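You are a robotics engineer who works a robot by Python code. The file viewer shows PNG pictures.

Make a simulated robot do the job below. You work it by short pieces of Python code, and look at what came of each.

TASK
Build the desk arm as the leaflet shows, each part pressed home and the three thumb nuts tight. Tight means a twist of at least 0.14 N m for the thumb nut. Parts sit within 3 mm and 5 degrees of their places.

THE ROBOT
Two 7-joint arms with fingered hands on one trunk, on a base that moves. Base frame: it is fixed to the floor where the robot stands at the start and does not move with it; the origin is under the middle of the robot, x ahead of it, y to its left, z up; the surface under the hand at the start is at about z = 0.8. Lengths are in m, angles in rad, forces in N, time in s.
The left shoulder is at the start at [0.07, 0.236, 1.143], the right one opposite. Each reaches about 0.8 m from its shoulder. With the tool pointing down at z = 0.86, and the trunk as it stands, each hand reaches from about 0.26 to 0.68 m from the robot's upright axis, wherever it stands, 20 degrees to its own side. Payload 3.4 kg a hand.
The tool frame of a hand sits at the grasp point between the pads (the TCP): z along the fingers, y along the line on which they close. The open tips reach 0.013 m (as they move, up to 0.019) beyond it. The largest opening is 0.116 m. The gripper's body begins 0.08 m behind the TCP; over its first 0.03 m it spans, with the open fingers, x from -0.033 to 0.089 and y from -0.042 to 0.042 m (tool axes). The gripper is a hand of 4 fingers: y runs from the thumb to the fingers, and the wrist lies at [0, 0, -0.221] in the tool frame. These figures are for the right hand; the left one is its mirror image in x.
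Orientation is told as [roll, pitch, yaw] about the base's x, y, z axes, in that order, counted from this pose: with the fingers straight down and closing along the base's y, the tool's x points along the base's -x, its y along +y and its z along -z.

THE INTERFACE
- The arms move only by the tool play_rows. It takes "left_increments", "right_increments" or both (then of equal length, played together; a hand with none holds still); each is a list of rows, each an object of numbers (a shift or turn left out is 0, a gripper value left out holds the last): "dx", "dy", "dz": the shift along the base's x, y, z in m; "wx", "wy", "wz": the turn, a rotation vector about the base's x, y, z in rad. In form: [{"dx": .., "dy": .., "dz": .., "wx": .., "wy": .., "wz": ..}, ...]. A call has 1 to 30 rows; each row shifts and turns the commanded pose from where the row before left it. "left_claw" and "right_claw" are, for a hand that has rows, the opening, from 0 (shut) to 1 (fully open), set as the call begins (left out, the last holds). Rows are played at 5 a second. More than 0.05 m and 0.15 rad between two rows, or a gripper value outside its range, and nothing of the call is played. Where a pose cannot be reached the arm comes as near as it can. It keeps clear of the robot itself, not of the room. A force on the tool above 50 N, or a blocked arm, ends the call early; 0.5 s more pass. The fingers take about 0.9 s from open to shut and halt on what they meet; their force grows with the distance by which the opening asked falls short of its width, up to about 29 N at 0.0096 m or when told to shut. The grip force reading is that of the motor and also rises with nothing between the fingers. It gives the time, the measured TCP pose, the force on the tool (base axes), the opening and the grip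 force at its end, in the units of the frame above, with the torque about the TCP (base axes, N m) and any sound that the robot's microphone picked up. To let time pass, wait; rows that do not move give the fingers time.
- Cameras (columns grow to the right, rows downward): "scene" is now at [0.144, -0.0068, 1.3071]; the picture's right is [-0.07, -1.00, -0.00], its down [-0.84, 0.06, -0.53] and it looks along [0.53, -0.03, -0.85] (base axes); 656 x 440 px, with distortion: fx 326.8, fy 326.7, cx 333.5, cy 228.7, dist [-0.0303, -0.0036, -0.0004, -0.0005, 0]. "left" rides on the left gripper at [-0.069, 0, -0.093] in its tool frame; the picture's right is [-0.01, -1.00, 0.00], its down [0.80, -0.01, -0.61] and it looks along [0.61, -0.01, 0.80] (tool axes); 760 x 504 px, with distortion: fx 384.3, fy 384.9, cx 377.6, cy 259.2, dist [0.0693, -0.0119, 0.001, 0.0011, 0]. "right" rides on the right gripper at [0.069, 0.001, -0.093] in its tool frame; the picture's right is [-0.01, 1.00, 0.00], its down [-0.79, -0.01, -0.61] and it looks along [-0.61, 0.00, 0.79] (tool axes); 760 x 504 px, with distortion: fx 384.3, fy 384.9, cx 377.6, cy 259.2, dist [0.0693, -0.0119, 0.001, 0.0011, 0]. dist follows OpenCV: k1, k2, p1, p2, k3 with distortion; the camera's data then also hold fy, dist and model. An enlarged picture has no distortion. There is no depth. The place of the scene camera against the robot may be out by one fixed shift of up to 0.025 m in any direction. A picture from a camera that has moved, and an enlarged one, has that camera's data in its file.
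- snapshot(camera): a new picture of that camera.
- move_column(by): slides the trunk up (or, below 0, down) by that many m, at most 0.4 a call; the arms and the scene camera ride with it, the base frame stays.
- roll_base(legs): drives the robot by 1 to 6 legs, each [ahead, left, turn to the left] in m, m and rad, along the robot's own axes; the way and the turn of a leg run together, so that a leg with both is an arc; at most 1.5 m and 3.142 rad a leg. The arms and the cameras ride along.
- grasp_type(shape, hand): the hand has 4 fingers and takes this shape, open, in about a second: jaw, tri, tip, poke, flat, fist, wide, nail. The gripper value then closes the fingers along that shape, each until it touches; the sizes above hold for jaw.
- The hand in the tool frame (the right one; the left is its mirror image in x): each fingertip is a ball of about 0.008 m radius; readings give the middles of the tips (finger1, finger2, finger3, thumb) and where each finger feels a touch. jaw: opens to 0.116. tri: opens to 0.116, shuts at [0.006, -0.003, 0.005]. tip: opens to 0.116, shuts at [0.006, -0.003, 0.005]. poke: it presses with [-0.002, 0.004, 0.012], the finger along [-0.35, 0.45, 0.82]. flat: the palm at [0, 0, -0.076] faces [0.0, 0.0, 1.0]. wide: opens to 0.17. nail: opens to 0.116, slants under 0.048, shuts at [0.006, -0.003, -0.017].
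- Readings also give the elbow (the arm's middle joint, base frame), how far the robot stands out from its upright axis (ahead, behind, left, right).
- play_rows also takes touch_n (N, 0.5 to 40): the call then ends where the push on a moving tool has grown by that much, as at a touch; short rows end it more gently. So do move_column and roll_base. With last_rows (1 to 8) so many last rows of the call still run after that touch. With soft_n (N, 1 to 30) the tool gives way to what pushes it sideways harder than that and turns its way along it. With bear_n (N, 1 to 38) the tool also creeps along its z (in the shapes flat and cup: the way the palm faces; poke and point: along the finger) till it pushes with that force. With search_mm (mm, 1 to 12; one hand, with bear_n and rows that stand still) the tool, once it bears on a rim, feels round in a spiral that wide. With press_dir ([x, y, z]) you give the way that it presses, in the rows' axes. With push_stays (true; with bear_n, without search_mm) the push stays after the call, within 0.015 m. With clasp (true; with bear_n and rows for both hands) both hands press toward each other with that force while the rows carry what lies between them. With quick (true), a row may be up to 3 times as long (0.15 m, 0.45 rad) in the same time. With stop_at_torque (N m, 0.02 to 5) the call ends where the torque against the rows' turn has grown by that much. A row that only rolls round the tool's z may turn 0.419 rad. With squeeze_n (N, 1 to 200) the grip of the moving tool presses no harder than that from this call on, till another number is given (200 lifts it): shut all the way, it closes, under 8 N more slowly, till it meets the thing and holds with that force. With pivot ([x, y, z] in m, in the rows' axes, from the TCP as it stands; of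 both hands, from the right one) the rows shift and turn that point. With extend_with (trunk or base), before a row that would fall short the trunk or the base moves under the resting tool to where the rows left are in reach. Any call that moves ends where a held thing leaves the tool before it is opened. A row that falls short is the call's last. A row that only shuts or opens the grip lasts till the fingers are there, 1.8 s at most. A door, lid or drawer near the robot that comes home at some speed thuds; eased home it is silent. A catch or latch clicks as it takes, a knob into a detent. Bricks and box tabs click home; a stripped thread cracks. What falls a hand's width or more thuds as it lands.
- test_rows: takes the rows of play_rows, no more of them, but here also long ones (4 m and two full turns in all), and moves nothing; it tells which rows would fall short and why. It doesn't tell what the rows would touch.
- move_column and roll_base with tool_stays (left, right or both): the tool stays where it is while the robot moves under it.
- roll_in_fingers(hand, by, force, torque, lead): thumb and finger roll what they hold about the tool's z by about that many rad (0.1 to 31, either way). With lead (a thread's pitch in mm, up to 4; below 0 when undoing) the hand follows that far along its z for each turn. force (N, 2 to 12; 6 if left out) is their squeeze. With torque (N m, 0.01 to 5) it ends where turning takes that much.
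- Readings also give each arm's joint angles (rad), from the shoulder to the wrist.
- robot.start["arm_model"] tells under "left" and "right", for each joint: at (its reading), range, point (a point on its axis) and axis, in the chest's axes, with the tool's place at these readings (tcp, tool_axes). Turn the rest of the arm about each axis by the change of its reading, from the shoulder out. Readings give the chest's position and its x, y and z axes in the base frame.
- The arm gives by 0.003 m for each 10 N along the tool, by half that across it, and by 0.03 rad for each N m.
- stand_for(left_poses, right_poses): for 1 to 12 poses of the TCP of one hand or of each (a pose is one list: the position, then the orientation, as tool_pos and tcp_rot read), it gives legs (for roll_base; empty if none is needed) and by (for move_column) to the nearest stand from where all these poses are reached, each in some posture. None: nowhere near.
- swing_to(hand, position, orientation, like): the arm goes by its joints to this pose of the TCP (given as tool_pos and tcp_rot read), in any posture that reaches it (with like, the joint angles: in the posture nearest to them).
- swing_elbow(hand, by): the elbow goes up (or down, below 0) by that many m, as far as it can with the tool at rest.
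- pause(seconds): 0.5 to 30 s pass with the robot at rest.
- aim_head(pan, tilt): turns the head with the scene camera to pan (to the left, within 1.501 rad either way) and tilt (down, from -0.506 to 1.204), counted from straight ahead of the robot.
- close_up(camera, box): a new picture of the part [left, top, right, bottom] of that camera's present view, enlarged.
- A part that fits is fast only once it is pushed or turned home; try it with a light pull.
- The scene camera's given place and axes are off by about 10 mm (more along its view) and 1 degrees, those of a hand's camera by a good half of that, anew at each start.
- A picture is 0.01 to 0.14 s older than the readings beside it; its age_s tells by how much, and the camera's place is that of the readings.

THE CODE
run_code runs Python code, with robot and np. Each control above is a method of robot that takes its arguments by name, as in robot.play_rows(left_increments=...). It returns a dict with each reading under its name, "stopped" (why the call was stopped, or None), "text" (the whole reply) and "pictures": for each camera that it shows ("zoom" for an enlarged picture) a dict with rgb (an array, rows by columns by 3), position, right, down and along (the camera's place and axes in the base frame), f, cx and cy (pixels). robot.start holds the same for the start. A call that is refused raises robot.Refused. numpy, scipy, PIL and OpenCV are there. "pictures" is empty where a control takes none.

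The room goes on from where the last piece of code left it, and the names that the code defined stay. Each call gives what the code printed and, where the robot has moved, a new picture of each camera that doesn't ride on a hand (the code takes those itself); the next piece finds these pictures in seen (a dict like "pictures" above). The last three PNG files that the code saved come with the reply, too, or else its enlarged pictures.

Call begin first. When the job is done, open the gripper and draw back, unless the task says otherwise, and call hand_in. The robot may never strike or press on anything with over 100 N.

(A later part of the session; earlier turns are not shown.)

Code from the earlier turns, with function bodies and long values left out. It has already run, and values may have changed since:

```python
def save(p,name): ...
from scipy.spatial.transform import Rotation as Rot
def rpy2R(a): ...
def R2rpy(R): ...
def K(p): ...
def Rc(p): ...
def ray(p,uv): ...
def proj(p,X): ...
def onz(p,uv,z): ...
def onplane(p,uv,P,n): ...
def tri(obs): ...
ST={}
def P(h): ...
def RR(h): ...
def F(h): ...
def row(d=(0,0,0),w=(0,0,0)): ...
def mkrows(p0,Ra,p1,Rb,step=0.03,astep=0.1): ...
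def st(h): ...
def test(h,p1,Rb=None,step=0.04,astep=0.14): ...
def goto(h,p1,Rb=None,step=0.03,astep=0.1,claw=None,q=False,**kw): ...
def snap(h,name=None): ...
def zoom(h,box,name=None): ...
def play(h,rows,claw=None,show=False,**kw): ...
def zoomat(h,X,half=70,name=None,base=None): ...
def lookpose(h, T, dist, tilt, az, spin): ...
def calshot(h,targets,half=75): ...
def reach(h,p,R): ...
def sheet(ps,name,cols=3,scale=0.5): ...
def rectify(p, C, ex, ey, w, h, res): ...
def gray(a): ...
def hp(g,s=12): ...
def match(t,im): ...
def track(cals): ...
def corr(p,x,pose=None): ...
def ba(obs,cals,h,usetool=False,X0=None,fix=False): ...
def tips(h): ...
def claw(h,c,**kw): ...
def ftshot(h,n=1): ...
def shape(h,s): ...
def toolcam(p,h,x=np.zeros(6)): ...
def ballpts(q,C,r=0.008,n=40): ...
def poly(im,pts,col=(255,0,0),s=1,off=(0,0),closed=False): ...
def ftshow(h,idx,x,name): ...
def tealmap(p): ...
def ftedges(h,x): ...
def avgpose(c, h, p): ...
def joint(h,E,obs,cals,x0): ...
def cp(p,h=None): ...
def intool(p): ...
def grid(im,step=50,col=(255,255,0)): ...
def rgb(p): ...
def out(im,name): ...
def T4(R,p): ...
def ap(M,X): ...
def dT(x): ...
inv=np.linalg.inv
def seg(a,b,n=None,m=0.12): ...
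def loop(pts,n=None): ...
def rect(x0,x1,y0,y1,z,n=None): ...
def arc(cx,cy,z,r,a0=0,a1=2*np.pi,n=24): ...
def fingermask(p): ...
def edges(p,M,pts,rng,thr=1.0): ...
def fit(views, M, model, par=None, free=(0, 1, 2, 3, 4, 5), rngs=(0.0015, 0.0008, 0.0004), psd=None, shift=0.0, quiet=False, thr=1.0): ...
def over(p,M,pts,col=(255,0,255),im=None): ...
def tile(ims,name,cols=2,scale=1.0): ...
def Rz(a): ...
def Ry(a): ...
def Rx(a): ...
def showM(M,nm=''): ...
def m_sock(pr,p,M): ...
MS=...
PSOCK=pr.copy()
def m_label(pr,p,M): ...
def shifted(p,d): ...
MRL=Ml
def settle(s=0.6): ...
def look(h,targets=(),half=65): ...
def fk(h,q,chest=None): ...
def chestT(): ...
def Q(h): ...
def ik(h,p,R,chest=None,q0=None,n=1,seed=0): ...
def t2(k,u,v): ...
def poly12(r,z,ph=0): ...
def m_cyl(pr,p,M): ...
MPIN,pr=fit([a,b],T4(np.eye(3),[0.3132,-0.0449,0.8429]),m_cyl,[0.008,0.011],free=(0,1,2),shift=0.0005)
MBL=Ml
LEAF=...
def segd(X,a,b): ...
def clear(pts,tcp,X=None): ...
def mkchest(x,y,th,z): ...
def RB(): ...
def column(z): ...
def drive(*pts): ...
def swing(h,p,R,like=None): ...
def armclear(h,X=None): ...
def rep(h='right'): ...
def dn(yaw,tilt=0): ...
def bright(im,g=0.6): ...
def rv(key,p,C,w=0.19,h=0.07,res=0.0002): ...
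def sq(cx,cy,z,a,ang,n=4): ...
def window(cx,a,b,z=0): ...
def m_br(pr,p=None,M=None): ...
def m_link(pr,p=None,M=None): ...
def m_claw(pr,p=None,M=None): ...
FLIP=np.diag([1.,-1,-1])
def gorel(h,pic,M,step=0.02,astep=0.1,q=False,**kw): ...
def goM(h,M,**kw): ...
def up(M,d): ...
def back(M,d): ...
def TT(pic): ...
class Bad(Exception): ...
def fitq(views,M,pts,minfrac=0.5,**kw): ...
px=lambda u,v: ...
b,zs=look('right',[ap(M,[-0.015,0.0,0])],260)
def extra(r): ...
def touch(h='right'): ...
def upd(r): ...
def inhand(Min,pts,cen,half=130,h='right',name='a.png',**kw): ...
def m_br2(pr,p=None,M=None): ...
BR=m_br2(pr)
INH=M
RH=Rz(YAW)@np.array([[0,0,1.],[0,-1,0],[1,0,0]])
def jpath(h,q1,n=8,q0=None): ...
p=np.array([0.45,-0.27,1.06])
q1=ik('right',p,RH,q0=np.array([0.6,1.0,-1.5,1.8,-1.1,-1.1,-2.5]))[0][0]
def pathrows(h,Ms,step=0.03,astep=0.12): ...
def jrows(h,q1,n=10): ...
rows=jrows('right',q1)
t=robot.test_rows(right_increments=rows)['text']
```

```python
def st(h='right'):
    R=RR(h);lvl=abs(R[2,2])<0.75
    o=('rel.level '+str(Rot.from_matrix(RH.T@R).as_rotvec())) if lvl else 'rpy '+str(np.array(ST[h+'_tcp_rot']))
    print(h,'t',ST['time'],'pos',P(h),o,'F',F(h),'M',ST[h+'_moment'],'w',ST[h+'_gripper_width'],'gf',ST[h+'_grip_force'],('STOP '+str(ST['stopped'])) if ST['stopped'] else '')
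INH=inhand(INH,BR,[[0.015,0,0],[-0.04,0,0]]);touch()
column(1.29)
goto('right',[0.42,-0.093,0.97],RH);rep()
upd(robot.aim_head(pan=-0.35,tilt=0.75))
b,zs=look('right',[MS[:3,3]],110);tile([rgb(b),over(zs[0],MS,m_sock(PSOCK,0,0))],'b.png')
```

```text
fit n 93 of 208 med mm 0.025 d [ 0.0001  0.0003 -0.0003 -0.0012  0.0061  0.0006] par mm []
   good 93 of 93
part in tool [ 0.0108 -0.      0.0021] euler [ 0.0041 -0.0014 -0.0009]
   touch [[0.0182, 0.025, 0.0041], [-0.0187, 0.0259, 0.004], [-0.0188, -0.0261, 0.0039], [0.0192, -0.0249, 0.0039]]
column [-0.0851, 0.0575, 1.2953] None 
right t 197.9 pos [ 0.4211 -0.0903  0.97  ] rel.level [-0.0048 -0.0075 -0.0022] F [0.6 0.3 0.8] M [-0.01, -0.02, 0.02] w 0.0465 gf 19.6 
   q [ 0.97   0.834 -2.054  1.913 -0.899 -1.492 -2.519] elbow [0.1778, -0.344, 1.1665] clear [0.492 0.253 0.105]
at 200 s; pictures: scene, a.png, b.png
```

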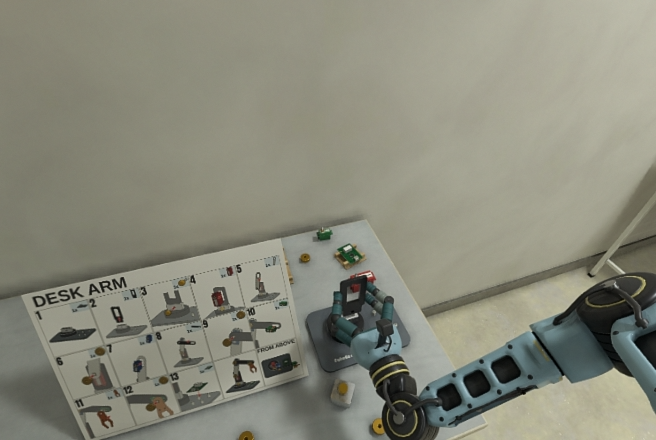

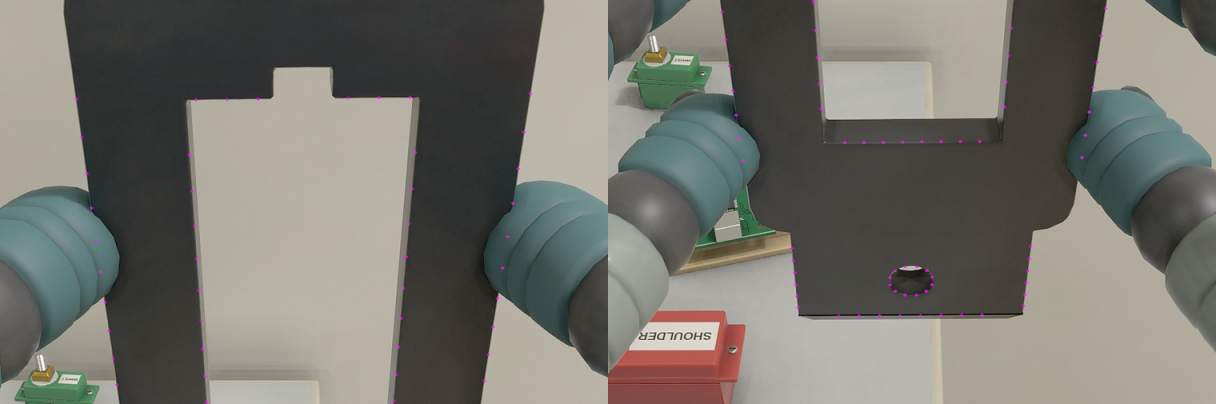

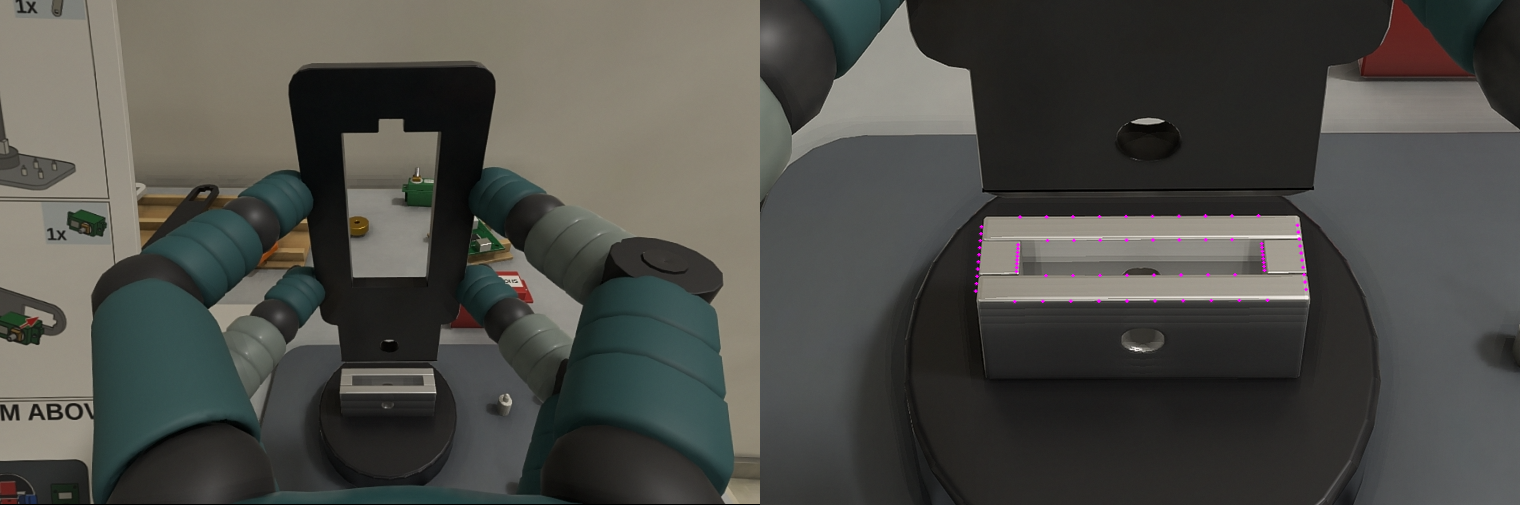

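```python
RP=np.array([[0,0,-1.],[0,1,0],[1,0,0]])
v=inhand.vs[2]
print('thick',ap(inv(INH),onplane(v,((912-608)/0.8,119/0.8),ap(INH,[-0.0273,0,0]),INH[:3,0])))
TB=0.0058
BRinS=T4(RP,[-TB/2,0,0.0474])
SK=np.vstack([m_sock(PSOCK,0,0),seg((-0.0082,-0.0269,-0.023),(-0.0082,0.0269,-0.023),10),seg((-0.0082,-0.0269,-0.023),(-0.0082,-0.0269,0),6),seg((-0.0082,0.0269,-0.023),(-0.0082,0.0269,0),6)])
M=fitq(zs,MS,SK,free=(0,1,2,5),psd=[0.002,0.002,0.001,1,1,0.01]);showM(M)
gorel('right',b,up(M@BRinS@inv(INH),0.045),step=0.012,touch_n=5);rep()
b,zs=look('right',[MS[:3,3]],90)
M=fitq(zs,MS,SK,free=(0,1,2,5),psd=[0.002,0.002,0.001,1,1,0.01],minfrac=0.3);showM(M)
showM(inv(M@BRinS)@TT(b)@INH,'bracket vs seat')
gorel('right',b,up(M@BRinS@inv(INH),0.029),step=0.006,touch_n=4);rep()
b,zs=look('right',[MS[:3,3]],80)
M=fitq(zs,MS,SK,free=(0,1,2,5),psd=[0.002,0.002,0.001,1,1,0.01],minfrac=0.3);showM(M)
showM(inv(M@BRinS)@TT(b)@INH,'bracket vs seat')
out(bright(over(zs[0],TT(b)@INH,BR,(0,255,0),over(zs[0],M,SK))),'a.png')
```

```text
thick [-0.0273 -0.0002 -0.0053]
fit n 94 of 94 med mm 0.039 d [-0.0004 -0.0004  0.0006  0.0003] par mm []
   good 94 of 94
 [ 0.4545 -0.0906  0.8536] euler [0.     0.     0.0847]
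right t 201.9 pos [ 0.4504 -0.0883  0.9355] rel.level [-0.002   0.0052  0.0026] F [-0.6  0.1 -0.5] M [-0.02, 0.0, 0.01] w 0.0465 gf 19.6 
   q [ 0.948  0.721 -2.056  1.686 -0.887 -1.447 -2.403] elbow [0.1873, -0.3194, 1.1524] clear [0.463 0.214 0.098]
fit n 94 of 94 med mm 0.049 d [-0.0001  0.0002  0.0004  0.0017] par mm []
   good 93 of 94
 [ 0.4547 -0.0901  0.8535] euler [0.     0.     0.0861]
bracket vs seat [ 0.0453  0.0013 -0.0001] euler [-0.002  -0.0011 -0.0012]
right t 203.7 pos [ 0.4491 -0.0919  0.9195] rel.level [-0.002   0.0017  0.0007] F [-0.5  0.7 -0.4] M [0.0, 0.0, 0.0] w 0.0465 gf 19.8 
   q [ 0.915  0.693 -2.059  1.621 -0.902 -1.445 -2.367] elbow [0.1839, -0.3136, 1.1442] clear [0.457 0.209 0.102]
fit n 90 of 94 med mm 0.067 d [ 0.0005 -0.0005 -0.0001 -0.0003] par mm []
   good 82 of 94
 [ 0.4554 -0.0907  0.8529] euler [0.     0.     0.0841]
bracket vs seat [ 0.0295 -0.0011  0.0011] euler [ 0.0011 -0.0006 -0.0015]
at 204 s; pictures: scene, a.png
```

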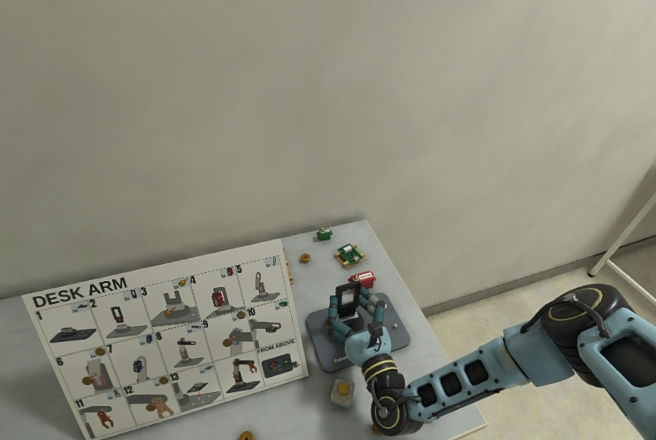

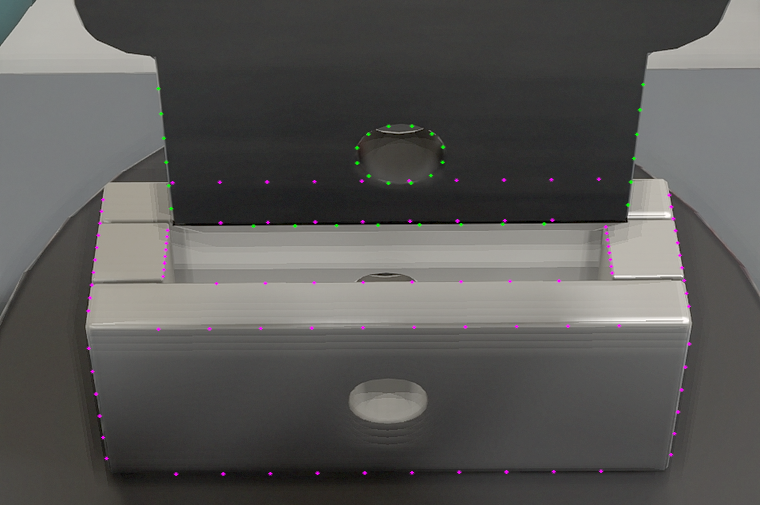

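```python
BRinS=T4(RP,[-0.00275,0,0.0474])
def err6(E): return np.r_[E[:3,3]*1000,np.degrees(Rot.from_matrix(E[:3,:3]).as_rotvec())].round(2)
def servo(measure,goal,tol=0.00035,n=5,gain=0.8,h='right',atol=0.008):
    # measure()->(pic, seat pose of the part in the world); goal: wished pose of the part in the seat's frame
    for i in range(n+1):
        b,seat=measure();cur=TT(b)@INH;E=inv(seat@goal)@cur;print('   err mm/deg',err6(E),'F',F(h))
        if i==n or(np.abs(E[:3,3]).max()<tol and Rot.from_matrix(E[:3,:3]).magnitude()<atol): break
        tgt=seat@goal@inv(INH);d=(tgt[:3,3]-b['TP']);w=Rot.from_matrix(tgt[:3,:3]@b['TR'].T).as_rotvec()
        g=1.0 if np.linalg.norm(d)>0.003 else gain
        k=int(max(1,np.ceil(np.linalg.norm(d)/0.006),np.ceil(np.linalg.norm(w)/0.05)))
        r=play(h,[row(d*g/k,w*g/k)]*k,touch_n=4)
        if r['stopped']: st(h);raise Bad('touch')
    return b,seat
def meas_sock():
    b,zs=look('right',[MS[:3,3]],80)
    M=fitq(zs,MS,SK,free=(0,1,2,5),psd=[0.002,0.002,0.0007,1,1,0.01],minfrac=0.3,quiet=True);meas_sock.z=zs[0];return b,M@BRinS
b,seat=servo(meas_sock,T4(np.eye(3),[0.027,0,0]))
for i in range(3):
    r=play('right',[row((0,0,-0.002))]*3,touch_n=5);st()
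    if r['stopped']: break
b,zs=look('right',[MS[:3,3]],100);out(bright(rgb(zs[0])),'a.png')
```

```text
good 84 of 94
   err mm/deg [ 2.53 -1.13  1.2   0.05  0.01 -0.06] F [0.  0.7 0.4]
   good 72 of 94
   err mm/deg [-1.03 -0.04 -1.   -0.07  0.01 -0.1 ] F [ 0.5 -0.1 -0.3]
   good 80 of 94
   err mm/deg [ 0.4  -0.1  -0.14  0.03 -0.42  0.18] F [ 0.4 -0.5 -0.4]
   good 71 of 94
   err mm/deg [-0.3  -0.24  0.    0.17  0.13  0.08] F [ 0.  -0.6 -0.6]
right t 209.7 pos [ 0.4492 -0.0902  0.9111] rel.level [-0.003  -0.0001 -0.0001] F [ 0.   0.3 -0.1] M [0.02, 0.0, -0.01] w 0.0465 gf 20.4 
right t 210.7 pos [ 0.4496 -0.0904  0.9051] rel.level [-0.001   0.0024  0.0014] F [ 0.9  0.7 -1. ] M [0.05, 0.02, -0.01] w 0.0465 gf 19.9 
right t 211.6 pos [ 0.4499 -0.0908  0.8992] rel.level [0.001  0.0013 0.0012] F [ 1.3  0.1 -0.2] M [0.01, -0.01, 0.01] w 0.0465 gf 19.8
at 212 s; pictures: scene, a.png
```

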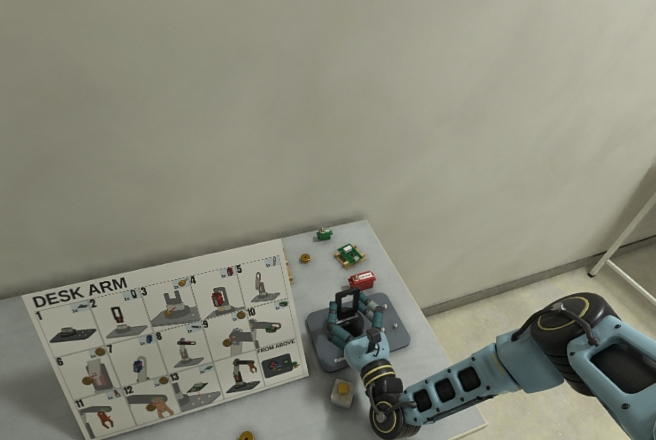

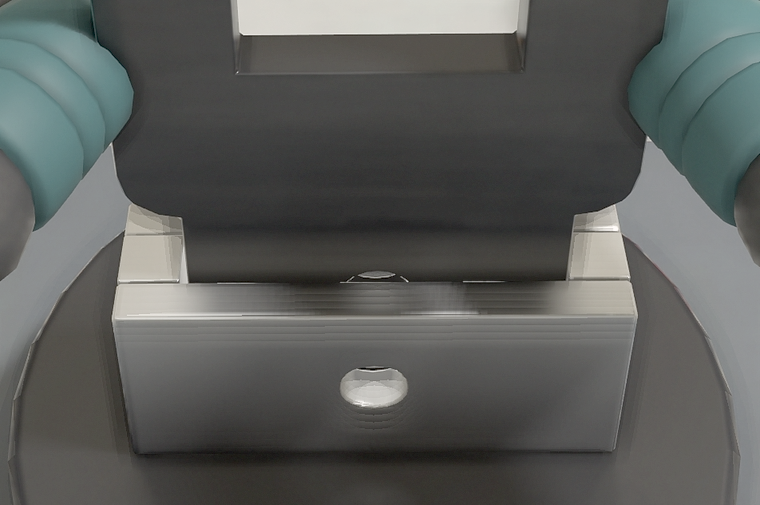

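```python
for i in range(4):
    r=play('right',[row((0,0,-0.001))]*4,touch_n=8);st()
    if r['stopped']: break
r=settle();print(r['text'][-1500:] if 0 else ST['right_mean force'],extra(r))
b,zs=look('right',[MS[:3,3]],100);out(bright(rgb(zs[0])),'a.png')
```

```text
right t 213.3 pos [ 0.4493 -0.0895  0.8946] rel.level [-0.005   0.0016  0.0023] F [ 0.3  0.5 -0.6] M [0.03, 0.0, -0.03] w 0.0465 gf 20.1 
right t 214.6 pos [ 0.4499 -0.0904  0.8921] rel.level [0.     0.0004 0.0007] F [ 0.1 -0.5 -0.7] M [0.02, 0.01, -0.01] w 0.0465 gf 20.0 
right t 215.6 pos [ 0.4517 -0.0908  0.8898] rel.level [-0.004   0.0043  0.0021] F [-0.5 -1.6  6.2] M [0.06, 0.0, 0.01] w 0.0465 gf 20.3 
  > stopped in row 4 (right hand): the force on the tool changed by as much as was asked; the commanded pose now lies on the row's line, as far along as the tool got
right t 217.1 pos [ 0.4499 -0.09    0.8895] rel.level [-0.003   0.001   0.0015] F [0.1 0.8 5.8] M [0.04, 0.04, -0.01] w 0.0465 gf 19.7 STOP stopped in row 4 (right hand): the force on the tool changed by as much as was asked; the commanded pose now lies on the row's line, as far along as the tool got
[-0.36, 0.26, 3.7]
at 218 s; pictures: scene, a.png
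```

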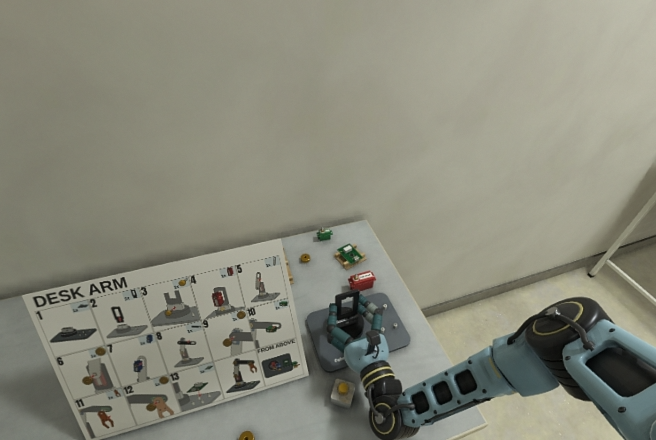

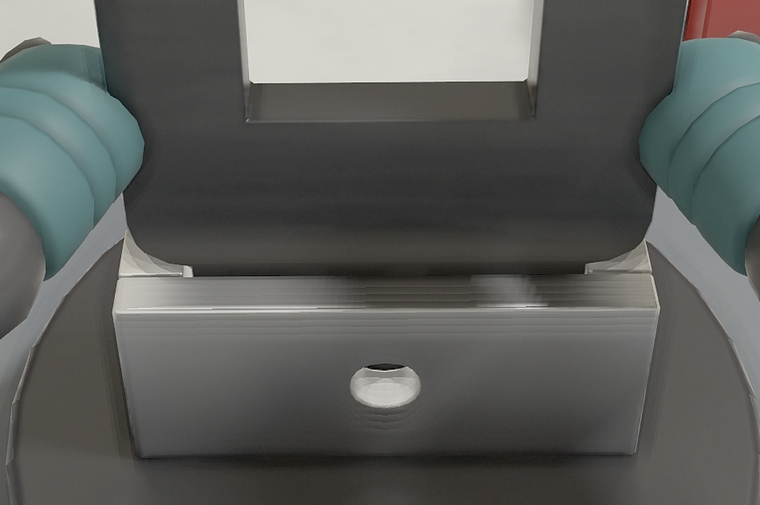

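```python
r=play('right',[row()]*10,0.0,squeeze_n=28,bear_n=15,press_dir=[0,0,-1]);st();print(ST.get('right_mean force'))
settle();st()
SKF=np.vstack([seg((-0.0082,-0.0269,0),(-0.0082,0.0269,0),12),seg((-0.0034,-0.02,0),(-0.0034,0.02,0),10),seg((-0.0082,-0.0269,0),(0.002,-0.0269,0),5),seg((-0.0082,0.0269,0),(0.002,0.0269,0),5),seg((-0.0082,-0.0269,-0.023),(-0.0082,0.0269,-0.023),10),seg((-0.0082,-0.0269,-0.023),(-0.0082,-0.0269,0),6),seg((-0.0082,0.0269,-0.023),(-0.0082,0.0269,0),6)])
BRU=BR[BR[:,0]>-0.045]
INH=inhand(INH,BRU,[[0.02,0,0],[-0.03,0,0]],rngs=(0.004,0.002,0.001,0.0005,0.0003),name='b.png')
b,zs=look('right',[MS[:3,3]],90)
M=fitq(zs,MS,SKF,free=(0,1,2,5),psd=[0.002,0.002,0.0007,1,1,0.01],minfrac=0.3);showM(M)
print(err6(inv(M@BRinS)@TT(b)@INH));out(bright(over(zs[0],M,SKF)),'a.png')
```

```text
right t 221.1 pos [ 0.4504 -0.0911  0.8887] rel.level [-0.004   0.0086  0.0019] F [ 0.2 -1.9 14.2] M [-0.05, -0.04, -0.02] w 0.0462 gf 28.1 
[-0.17, -1.09, 14.32]
right t 221.7 pos [ 0.4504 -0.0911  0.8887] rel.level [-0.004   0.0076  0.0018] F [ 0.6 -2.3 14.2] M [0.01, -0.05, 0.02] w 0.0462 gf 27.8 
fit n 52 of 144 med mm 0.026 d [ 0.0025 -0.0002  0.0007  0.0159 -0.1324 -0.0089] par mm []
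   good 50 of 64
part in tool [0.0133 0.0002 0.0015] euler [0.0207 0.1308 0.0096]
fit n 54 of 54 med mm 0.045 d [ 0.0006 -0.0009 -0.0007  0.0097] par mm []
   good 51 of 54
 [ 0.4555 -0.0911  0.8524] euler [0.     0.     0.0941]
[ 1.72 -0.32  0.98  0.36 -7.97 -0.58]
at 223 s; pictures: scene, b.png, a.png
```

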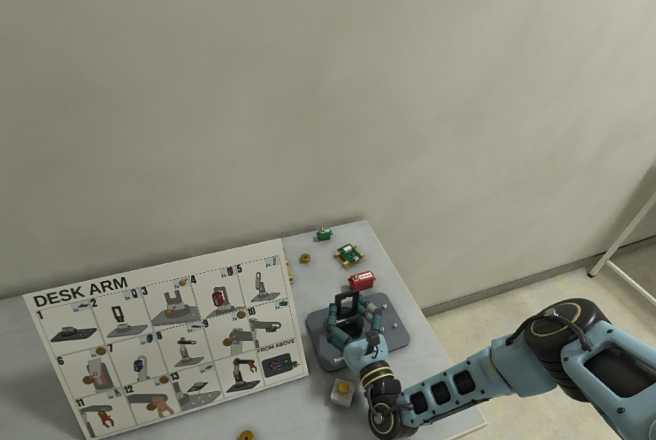

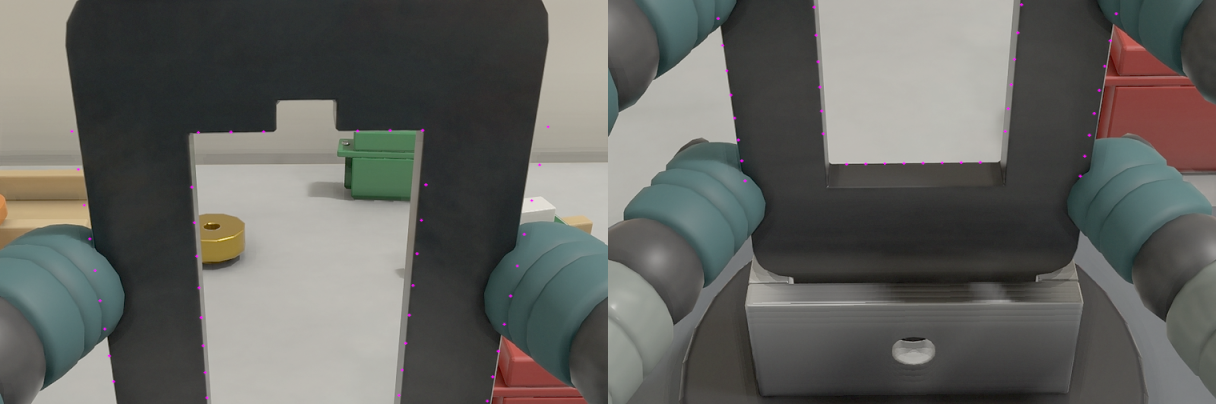

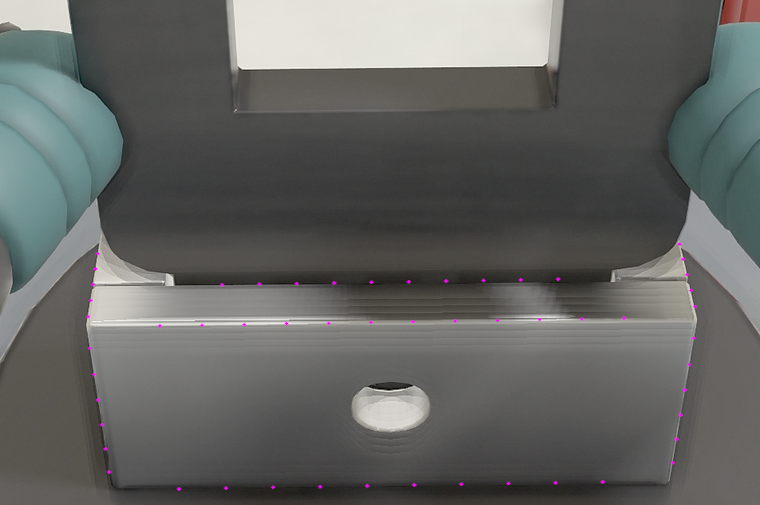

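```python
def tz(h='right'): return RR(h)[:,2]
def relax(h='right',k=(0.00015,0.00015,0.0003),n=3,lim=1.5):
    # move with the force until it is small
    for i in range(n):
        settle(0.5);f=np.array(ST[h+'_mean force'])
        if np.linalg.norm(f)<lim: break
        R=RR(h);d=R@(np.array(k)*(R.T@f));play(h,[row(d)])
    print('   relaxed',f)
relax(k=(0.0002,0.0002,0.0003))
claw('right',0.62);st()
goto('right',P('right')-0.03*RH[:,2]+[0,0,0.005],RH,step=0.01)
goto('right',P('right')-0.02*RH[:,2]+[0,0,0.015],RH,step=0.01,claw=0.9)
b,zs=look('right',[MS[:3,3],ap(MS,[0,0,0.05])],[80,130])
M=fitq(zs[:1],MS,SKF,free=(0,1,2,5),psd=[0.002,0.002,0.0007,1,1,0.01],minfrac=0.3);showM(M)
Mb=fitq(zs[1:],M@BRinS,BRU,psd=[0.002,0.002,0.001,0.02,0.02,0.02],rngs=(0.001,0.0005,0.0003));print(err6(inv(M@BRinS)@Mb))
tile([bright(over(zs[0],M,SKF)),bright(over(zs[1],Mb,BRU))],'a.png')
```

```text
relaxed [0.3  1.32 4.69]
right t 227.0 pos [ 0.4501 -0.0901  0.8899] rel.level [-0.004  -0.0001 -0.0002] F [0.3 0.2 0. ] M [0.02, 0.0, -0.02] w 0.0717 gf 0.1 
right t 228.3 pos [ 0.4201 -0.0924  0.893 ] rel.level [ 0.001  -0.0015  0.0023] F [ 0.2  0.  -0.2] M [-0.01, -0.01, -0.03] w 0.0718 gf 0.1 
right t 229.4 pos [ 0.402  -0.0966  0.91  ] rel.level [-0.004   0.0002 -0.0001] F [-0.2  0.5 -0.4] M [0.03, 0.0, -0.01] w 0.1035 gf 0.0 
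fit n 54 of 54 med mm 0.031 d [ 0.0004 -0.0008  0.0011 -0.0005] par mm []
   good 50 of 54
 [ 0.4553 -0.091   0.8541] euler [0.     0.     0.0839]
fit n 62 of 72 med mm 0.036 d [ 0.     -0.0004 -0.0001  0.0008  0.0118 -0.0006] par mm []
   good 62 of 62
[ 0.04 -0.4  -0.15  0.05  0.68 -0.04]
at 230 s; pictures: scene, a.png
```

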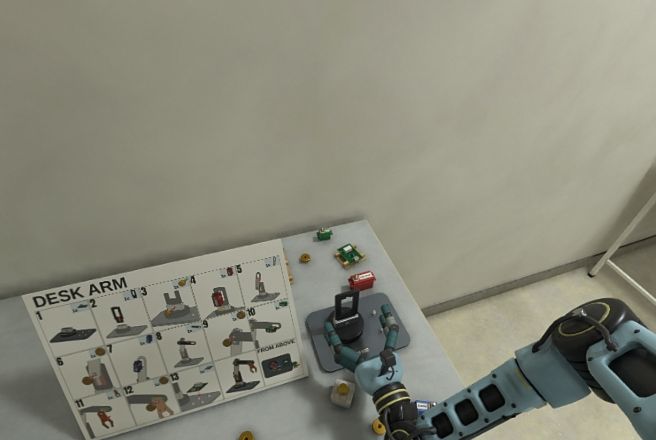

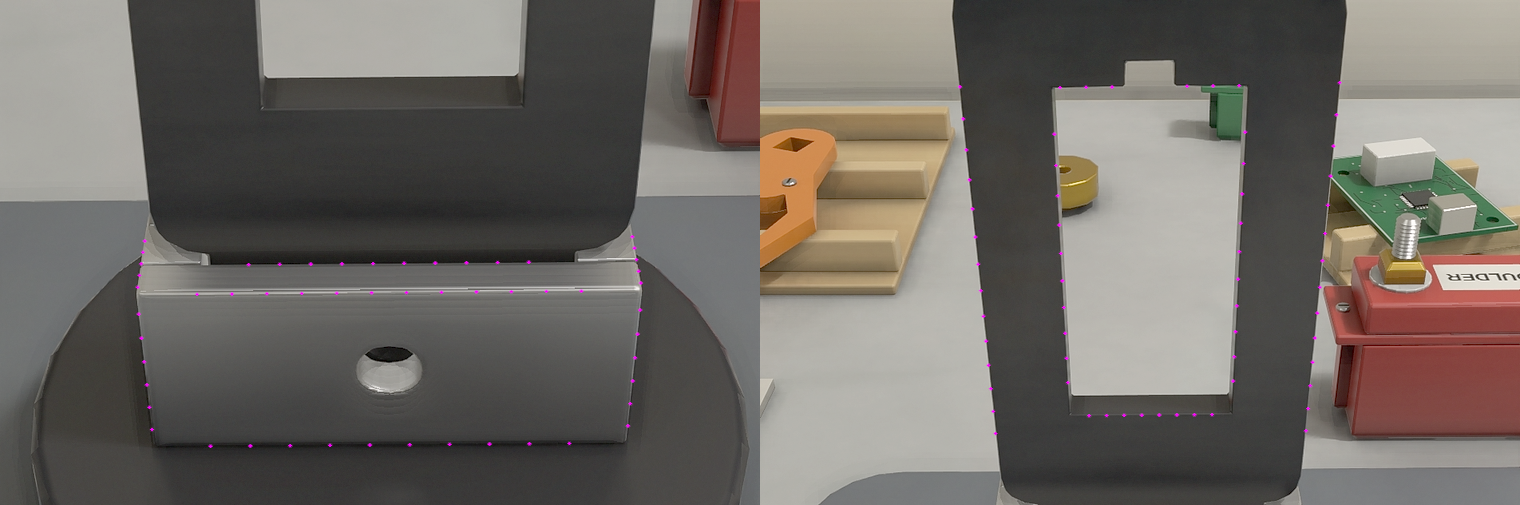

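```python
MB=MS@BRinS
def boxpts(M,x0,x1,y0,y1,z0,z1,s=0.008):
    g=np.meshgrid(*[np.linspace(a,b,max(2,int((b-a)/s)+1)) for a,b in((x0,x1),(y0,y1),(z0,z1))]);return ap(M,np.stack([a.ravel() for a in g],1))
OBS={'leaf':LEAF,'br':boxpts(MB,-0.07,0.043,-0.026,0.026,-0.006,0),
 'blue':boxpts(MBL,-0.018,0.036,-0.01,0.01,-0.037,0.017),'red':boxpts(MRL,-0.025,0.043,-0.013,0.013,-0.04,0.017),'pin':boxpts(MPIN,-0.02,0.02,-0.02,0.02,-0.04,0),
 'base':boxpts(MS,-0.04,0.04,-0.04,0.04,-0.04,-0.023)}
def spheres(M,pts,held=None):
    S=[(ap(M,[sx,sy,0.005]),0.009) for sx in(-0.019,0.019) for sy in(-0.035,0,0.035)]
    S+=[(ap(M,[sx,sy,-0.035]),0.015) for sx in(-0.019,0.019) for sy in(-0.05,0.05)]
    S+=[(ap(M,[0,0,z]),r) for z,r in((-0.085,0.048),(-0.125,0.045),(-0.17,0.04),(-0.221,0.06))]+[(ap(M,[0.073,0,-0.1]),0.025)]
    S+=[(pts[5]+(pts[3]-pts[5])*t,0.048) for t in np.linspace(0.15,0.85,6)]+[(pts[3],0.075)]
    if held is not None: S+=[(x,0.004) for x in ap(M,held)]
    return np.array([s[0] for s in S]),np.array([s[1] for s in S])
def clearance(M,pts,held=None,skip=()):
    C,r=spheres(M,pts,held);o={}
    for k,X in OBS.items():
        if k not in skip: o[k]=(np.linalg.norm(C[:,None]-X[None],axis=2).min(1)-r).min()
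    c=(C-[0.17,0,0])@Rz(0.07);on=(c[:,0]>-r-0.01)&(c[:,1]>-0.30-r)
    o['table']=(C[on,2]-r[on]-0.8).min() if on.any() else 1
    o['wall']=(0.625-c[:,0]-r).min();return o
def nowclear(held=None,skip=()):
    M,pts=fk('right',Q('right'));o=clearance(M,pts,held,skip);print('   q',Q('right'),'clear',{k:round(float(v),3) for k,v in o.items() if v<0.08})
def travel(M1,qg,held=None,go=False,mind=0.02,h='right',n=10,skip=()):
    S=ik(h,M1[:3,3],M1[:3,:3],q0=np.array(qg,float))
    if not S: raise Bad('no ik')
    q1=S[0][0];q0=Q(h);mn={}
    for t in np.linspace(0,1,21)[1:]:
        for k,v in clearance(*fk(h,q0+(q1-q0)*t),held,skip).items(): mn[k]=min(mn.get(k,9),v)
    Ms=[fk(h,q0+(q1-q0)*t)[0] for t in np.linspace(0,1,n+1)[1:-1]]+[M1]
    rows=pathrows(h,Ms,0.045,0.14)
    t=robot.test_rows(**{h+'_increments':rows[:30]})['text']
    print('to q',q1.round(2),len(rows),'rows',{k:round(float(v),3) for k,v in mn.items() if v<0.1},t.split('\n')[0][:250])
    if go:
        if min(mn.values())<mind or not t.startswith('every'): raise Bad('path')
        for i in range(0,len(rows),10):
            r=play(h,rows[i:i+10])
            if r['stopped']: raise Bad('stopped')
        st(h);nowclear(held,skip)
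    return q1
TILT=np.radians(12)
def pingrasp(az,c):
    # tool x toward azimuth az; pin axis in tool = z cos + x sin
    R=Rz(az)@FLIP@Ry(-TILT);return T4(R,np.array(c)-R@[-0.019,0,0.005])
Mg=pingrasp(-0.5,[0.3135,-0.0446,0.8385]);print(Mg,Mg[:3,:3].T@[0,0,-1])
goto('right',[0.40,-0.15,1.03],RH);nowclear()
for qg in([1.2,1.2,-1.8,2.0,-1.3,1.4,-0.3],[1.2,1.2,-1.8,2.0,1.8,-1.4,-2.9]):
    try: travel(up(Mg,0.14),qg)
    except Bad as e: print(e)
```

```text
[[ 0.8584 -0.4794 -0.1825  0.3307]
 [-0.4689 -0.8776  0.0997 -0.054 ]
 [-0.2079  0.     -0.9781  0.8394]
 [ 0.      0.      0.      1.    ]] [0.2079 0.     0.9781]
right t 231.5 pos [ 0.3992 -0.1487  1.0279] rel.level [ 0.0032 -0.0025 -0.0074] F [-0.8  0.3 -0.1] M [-0.03, 0.01, -0.03] w 0.1036 gf 0.1 
   q [ 1.073  1.168 -2.101  2.196 -0.984 -1.4   -2.545] clear {'br': 0.079}
to q [ 1.42  0.82 -1.69  1.85 -1.52  1.37  0.02] 27 rows {'leaf': 0.044, 'br': 0.053, 'pin': 0.087} every row is in reach
no ik
at 232 s; pictures: scene
```

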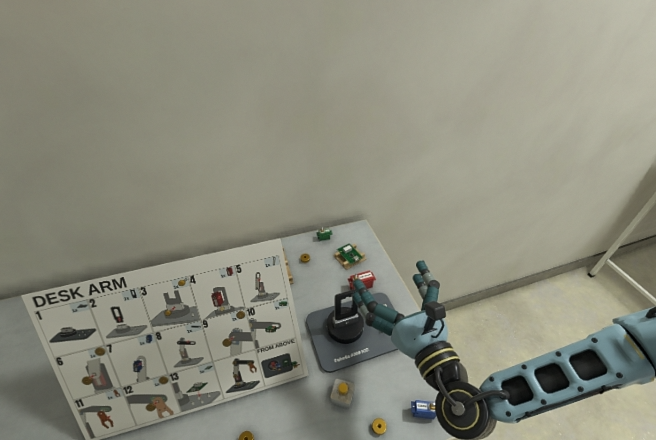

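```python
claw('right',0.3)
travel(up(Mg,0.14),[1.2,1.2,-1.8,2.0,-1.3,1.4,-0.3],go=True)
goM('right',up(Mg,0.035));nowclear()
upd(robot.aim_head(pan=-0.3,tilt=0.9))
PINP=np.array([0.00885,0.0108])
b,zs=look('right',[MPIN[:3,3]],70)
M=fitq(zs,MPIN,lambda a,p,M:m_cyl(PINP,p,M),free=(0,1,2),psd=[0.003,0.003,0.0007,1,1,1],rngs=(0.003,0.0015,0.0008,0.0004));showM(M)
tile([rgb(b),over(zs[0],M,m_cyl(PINP,zs[0],M))],'a.png')
```

```text
to q [ 1.42  0.82 -1.69  1.85 -1.52  1.37  0.02] 27 rows {'leaf': 0.044, 'br': 0.053, 'pin': 0.087} every row is in reach
right t 240.5 pos [ 0.3296 -0.0533  0.9803] rpy [-0.002 -0.215  2.641] F [ 0.3 -0.2 -0.9] M [0.02, 0.0, -0.02] w 0.0351 gf 0.1 
   q [ 1.878  0.698 -2.225  1.876 -1.223  1.065 -0.028] clear {}
right t 241.9 pos [ 0.3287 -0.0556  0.8763] rpy [ 0.001 -0.21   2.641] F [ 0.5 -0.5  0.1] M [-0.02, -0.04, 0.04] w 0.0351 gf 0.1 
   q [ 1.527  0.63  -2.169  1.679 -1.436  0.948 -0.038] clear {'leaf': 0.036, 'br': 0.023, 'pin': 0.017, 'base': 0.06, 'table': 0.059}
fit n 38 of 38 med mm 0.048 d [ 0.0003 -0.0005  0.0005] par mm []
   good 38 of 38
 [ 0.3139 -0.0451  0.8447] euler [0. 0. 0.]
at 244 s; pictures: scene, a.png
```

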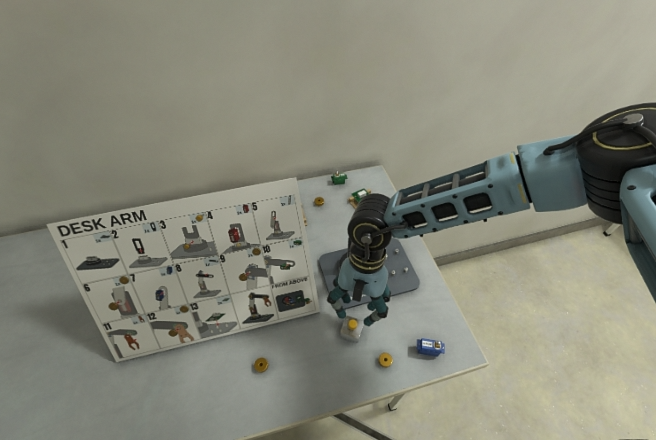

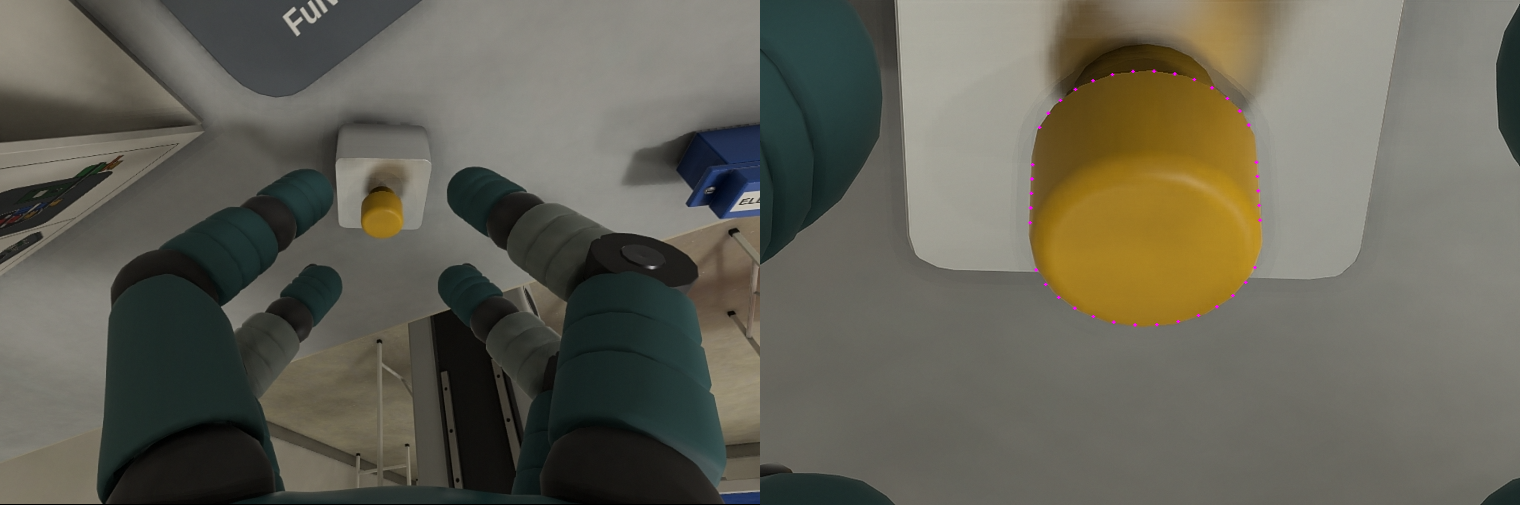

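```python
def meas_pin(half=80):
    b,zs=look('right',[MPIN[:3,3]],half)
    M=fitq(zs,MPIN,lambda a,p,M:m_cyl(PINP,p,M),free=(0,1,2),psd=[0.003,0.003,0.0007,1,1,1],rngs=(0.002,0.001,0.0004),quiet=True);meas_pin.z=zs[0];return b,M
Gp=pingrasp(-0.5,[0,0,-0.0055]);INH=inv(Gp)
b,M=meas_pin();gorel('right',b,up(M@Gp,0.012),step=0.008,touch_n=4);nowclear()
b,M=servo(meas_pin,np.eye(4),tol=0.0005,n=4,atol=0.02);nowclear()
claw('right',0.0,squeeze_n=14);settle();st();touch();print(tips('right'))
b,zs=look('right',[MPIN[:3,3]],90);tile([rgb(b),rgb(zs[0])],'a.png')
```

```text
good 37 of 38
right t 245.7 pos [ 0.3324 -0.0533  0.8497] rpy [-0.001 -0.208  2.641] F [ 0.3  0.  -0.4] M [0.02, 0.0, 0.02] w 0.0351 gf 0.1 
   q [ 1.463  0.592 -2.169  1.599 -1.445  0.913 -0.065] clear {'leaf': 0.023, 'br': 0.016, 'blue': 0.074, 'pin': -0.001, 'base': 0.046, 'table': 0.034}
   good 38 of 38
   err mm/deg [ 0.52  0.14 10.36 -0.04 -0.05 -0.03] F [-0.1  0.3  0. ]
   good 38 of 38
   err mm/deg [ 0.73 -0.04  0.19 -0.06 -0.01 -0.02] F [-0.6  0.3 -0.3]
   good 38 of 38
   err mm/deg [ 0.45 -0.16 -0.27 -0.06 -0.01 -0.02] F [ 0.4  0.1 -0.7]
   q [ 1.436  0.578 -2.171  1.569 -1.45   0.899 -0.075] clear {'leaf': 0.02, 'br': 0.017, 'blue': 0.07, 'pin': -0.003, 'base': 0.045, 'table': 0.023}
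right t 251.6 pos [ 0.3323 -0.0549  0.8398] rpy [-0.001 -0.208  2.641] F [-0.2  0.2  0.1] M [0.0, -0.01, 0.02] w 0.0041 gf 14.0 
   touch [None, [-0.0189, 0.0091, 0.0052], [-0.0186, -0.0081, 0.0049], None]
[[ 0.0194  0.0027  0.0039]
 [-0.0196  0.014   0.0039]
 [-0.019  -0.0126  0.0037]
 [ 0.0193 -0.0074  0.0041]]
at 252 s; pictures: scene, a.png
```

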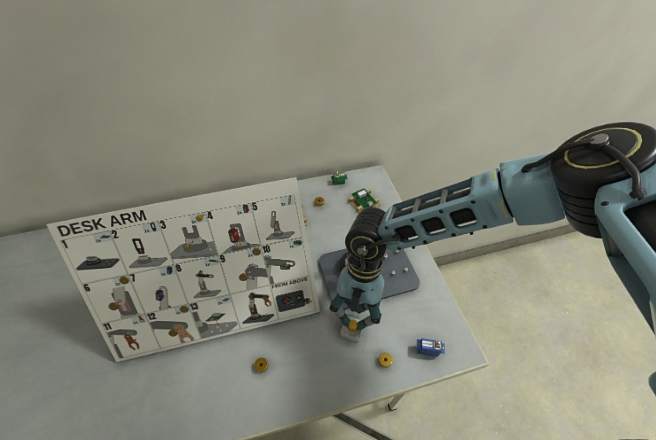

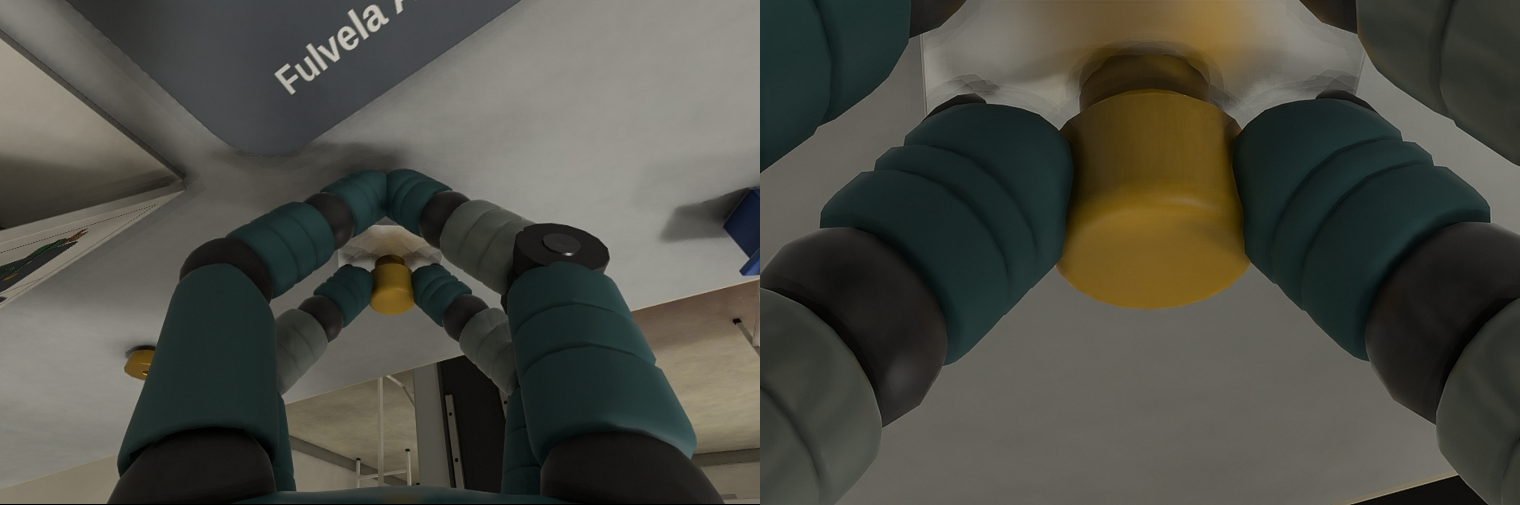

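```python
play('right',[row((0,0,0.004))]*10,touch_n=6);st()
goto('right',P('right')+[-0.01,0,0.05]);touch()
b,zs=look('right',[ap(T4(RR('right'),P('right')),[-0.016,0,0.015])],70);tile([rgb(b),rgb(zs[0])],'a.png')
zoomat('scene',P('right')+[-0.01,0,-0.01],45,'b.png');
```

```text
right t 254.7 pos [ 0.3331 -0.0522  0.8795] rpy [-0.001 -0.207  2.643] F [ 0.5  0.1 -1. ] M [0.01, -0.01, -0.01] w 0.0041 gf 14.2 
right t 255.6 pos [ 0.3242 -0.0524  0.9281] rpy [-0.001 -0.207  2.643] F [ 0.3  0.6 -0.3] M [0.01, 0.0, -0.01] w 0.0041 gf 13.7 
   touch [None, [-0.0192, 0.0087, 0.0045], [-0.0192, -0.0071, 0.0053], None]
at 256 s; pictures: scene, a.png, b.png
```

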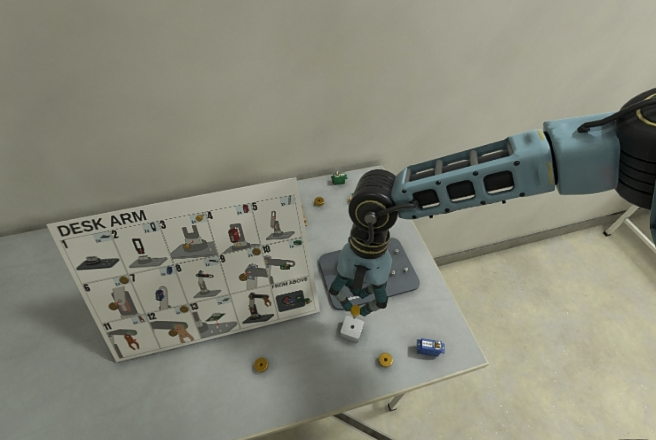

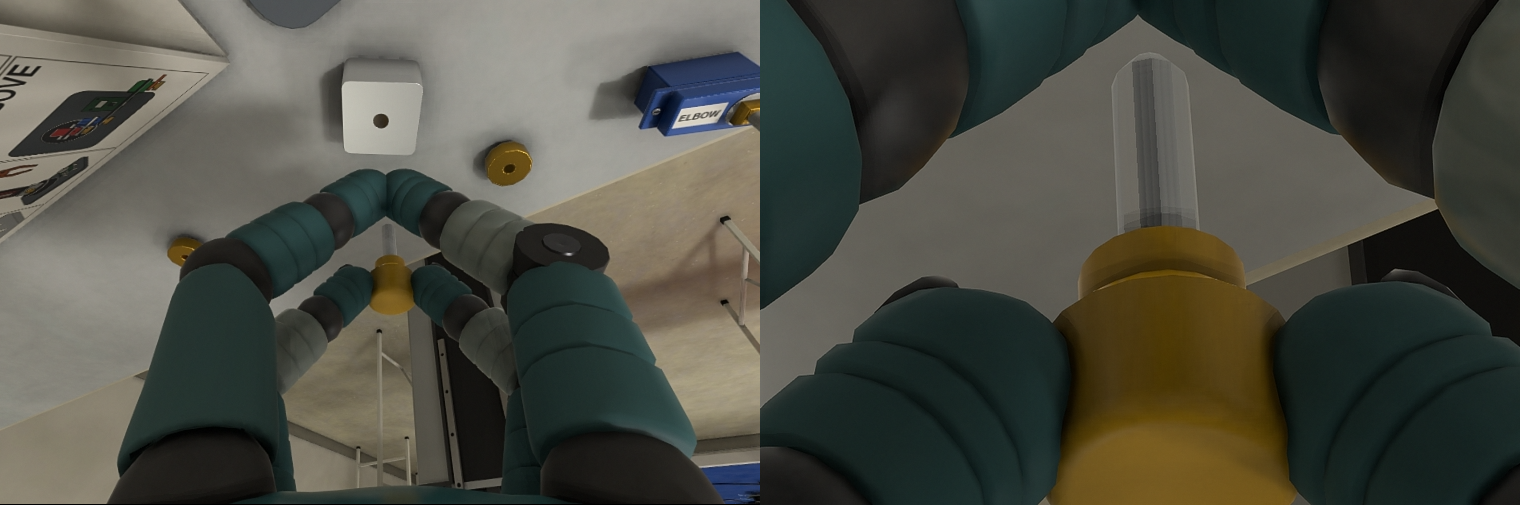

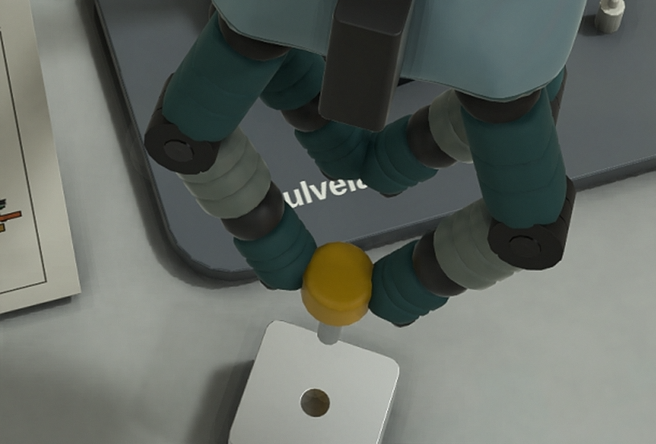

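```python
goto('right',[0.30,-0.12,1.02])
def lvl(roll=0,pitch=0): return RH@Ry(-pitch)@Rz(roll)   # roll>0: clockwise seen from the robot; pitch>0: fingers down
print(lvl(0,0.2)[:,2])
travel(T4(lvl(1.4),[0.42,-0.16,1.06]),[1.1,1.15,-2.1,2.2,-1.0,-1.4,-1.1],go=True)
upd(robot.aim_head(pan=-0.5,tilt=0.6))
b,zs=look('right',[ap(T4(RR('right'),P('right')),[-0.016,0,0.013])],80);touch()
HS=zoomat('scene',ap(TT(b),[-0.016,0,0.013]),55)
tile([bright(rgb(zs[0])),bright(rgb(HS))],'a.png')
```

```text
right t 257.6 pos [ 0.298  -0.1221  1.0216] rpy [-0.002 -0.207  2.643] F [ 0.4  0.4 -0.4] M [-0.04, 0.02, -0.02] w 0.0041 gf 13.4 
[ 0.9766  0.0826 -0.1987]
to q [ 1.15  1.21 -2.09  2.2  -0.93 -1.31 -1.13] 20 rows {'leaf': 0.065, 'br': 0.075} every row is in reach
right t 263.0 pos [ 0.4202 -0.1585  1.0578] rel.level [-0.0025 -0.0004  1.3978] F [-1.1 -0.3  0. ] M [-0.01, -0.01, -0.01] w 0.004 gf 13.7 
   q [-0.515  0.037  0.066  2.225 -2.88   0.145 -0.367] clear {}
   touch [None, [-0.0217, 0.0097, 0.0054], [-0.021, -0.0073, 0.0041], None]
at 265 s; pictures: scene, a.png
```

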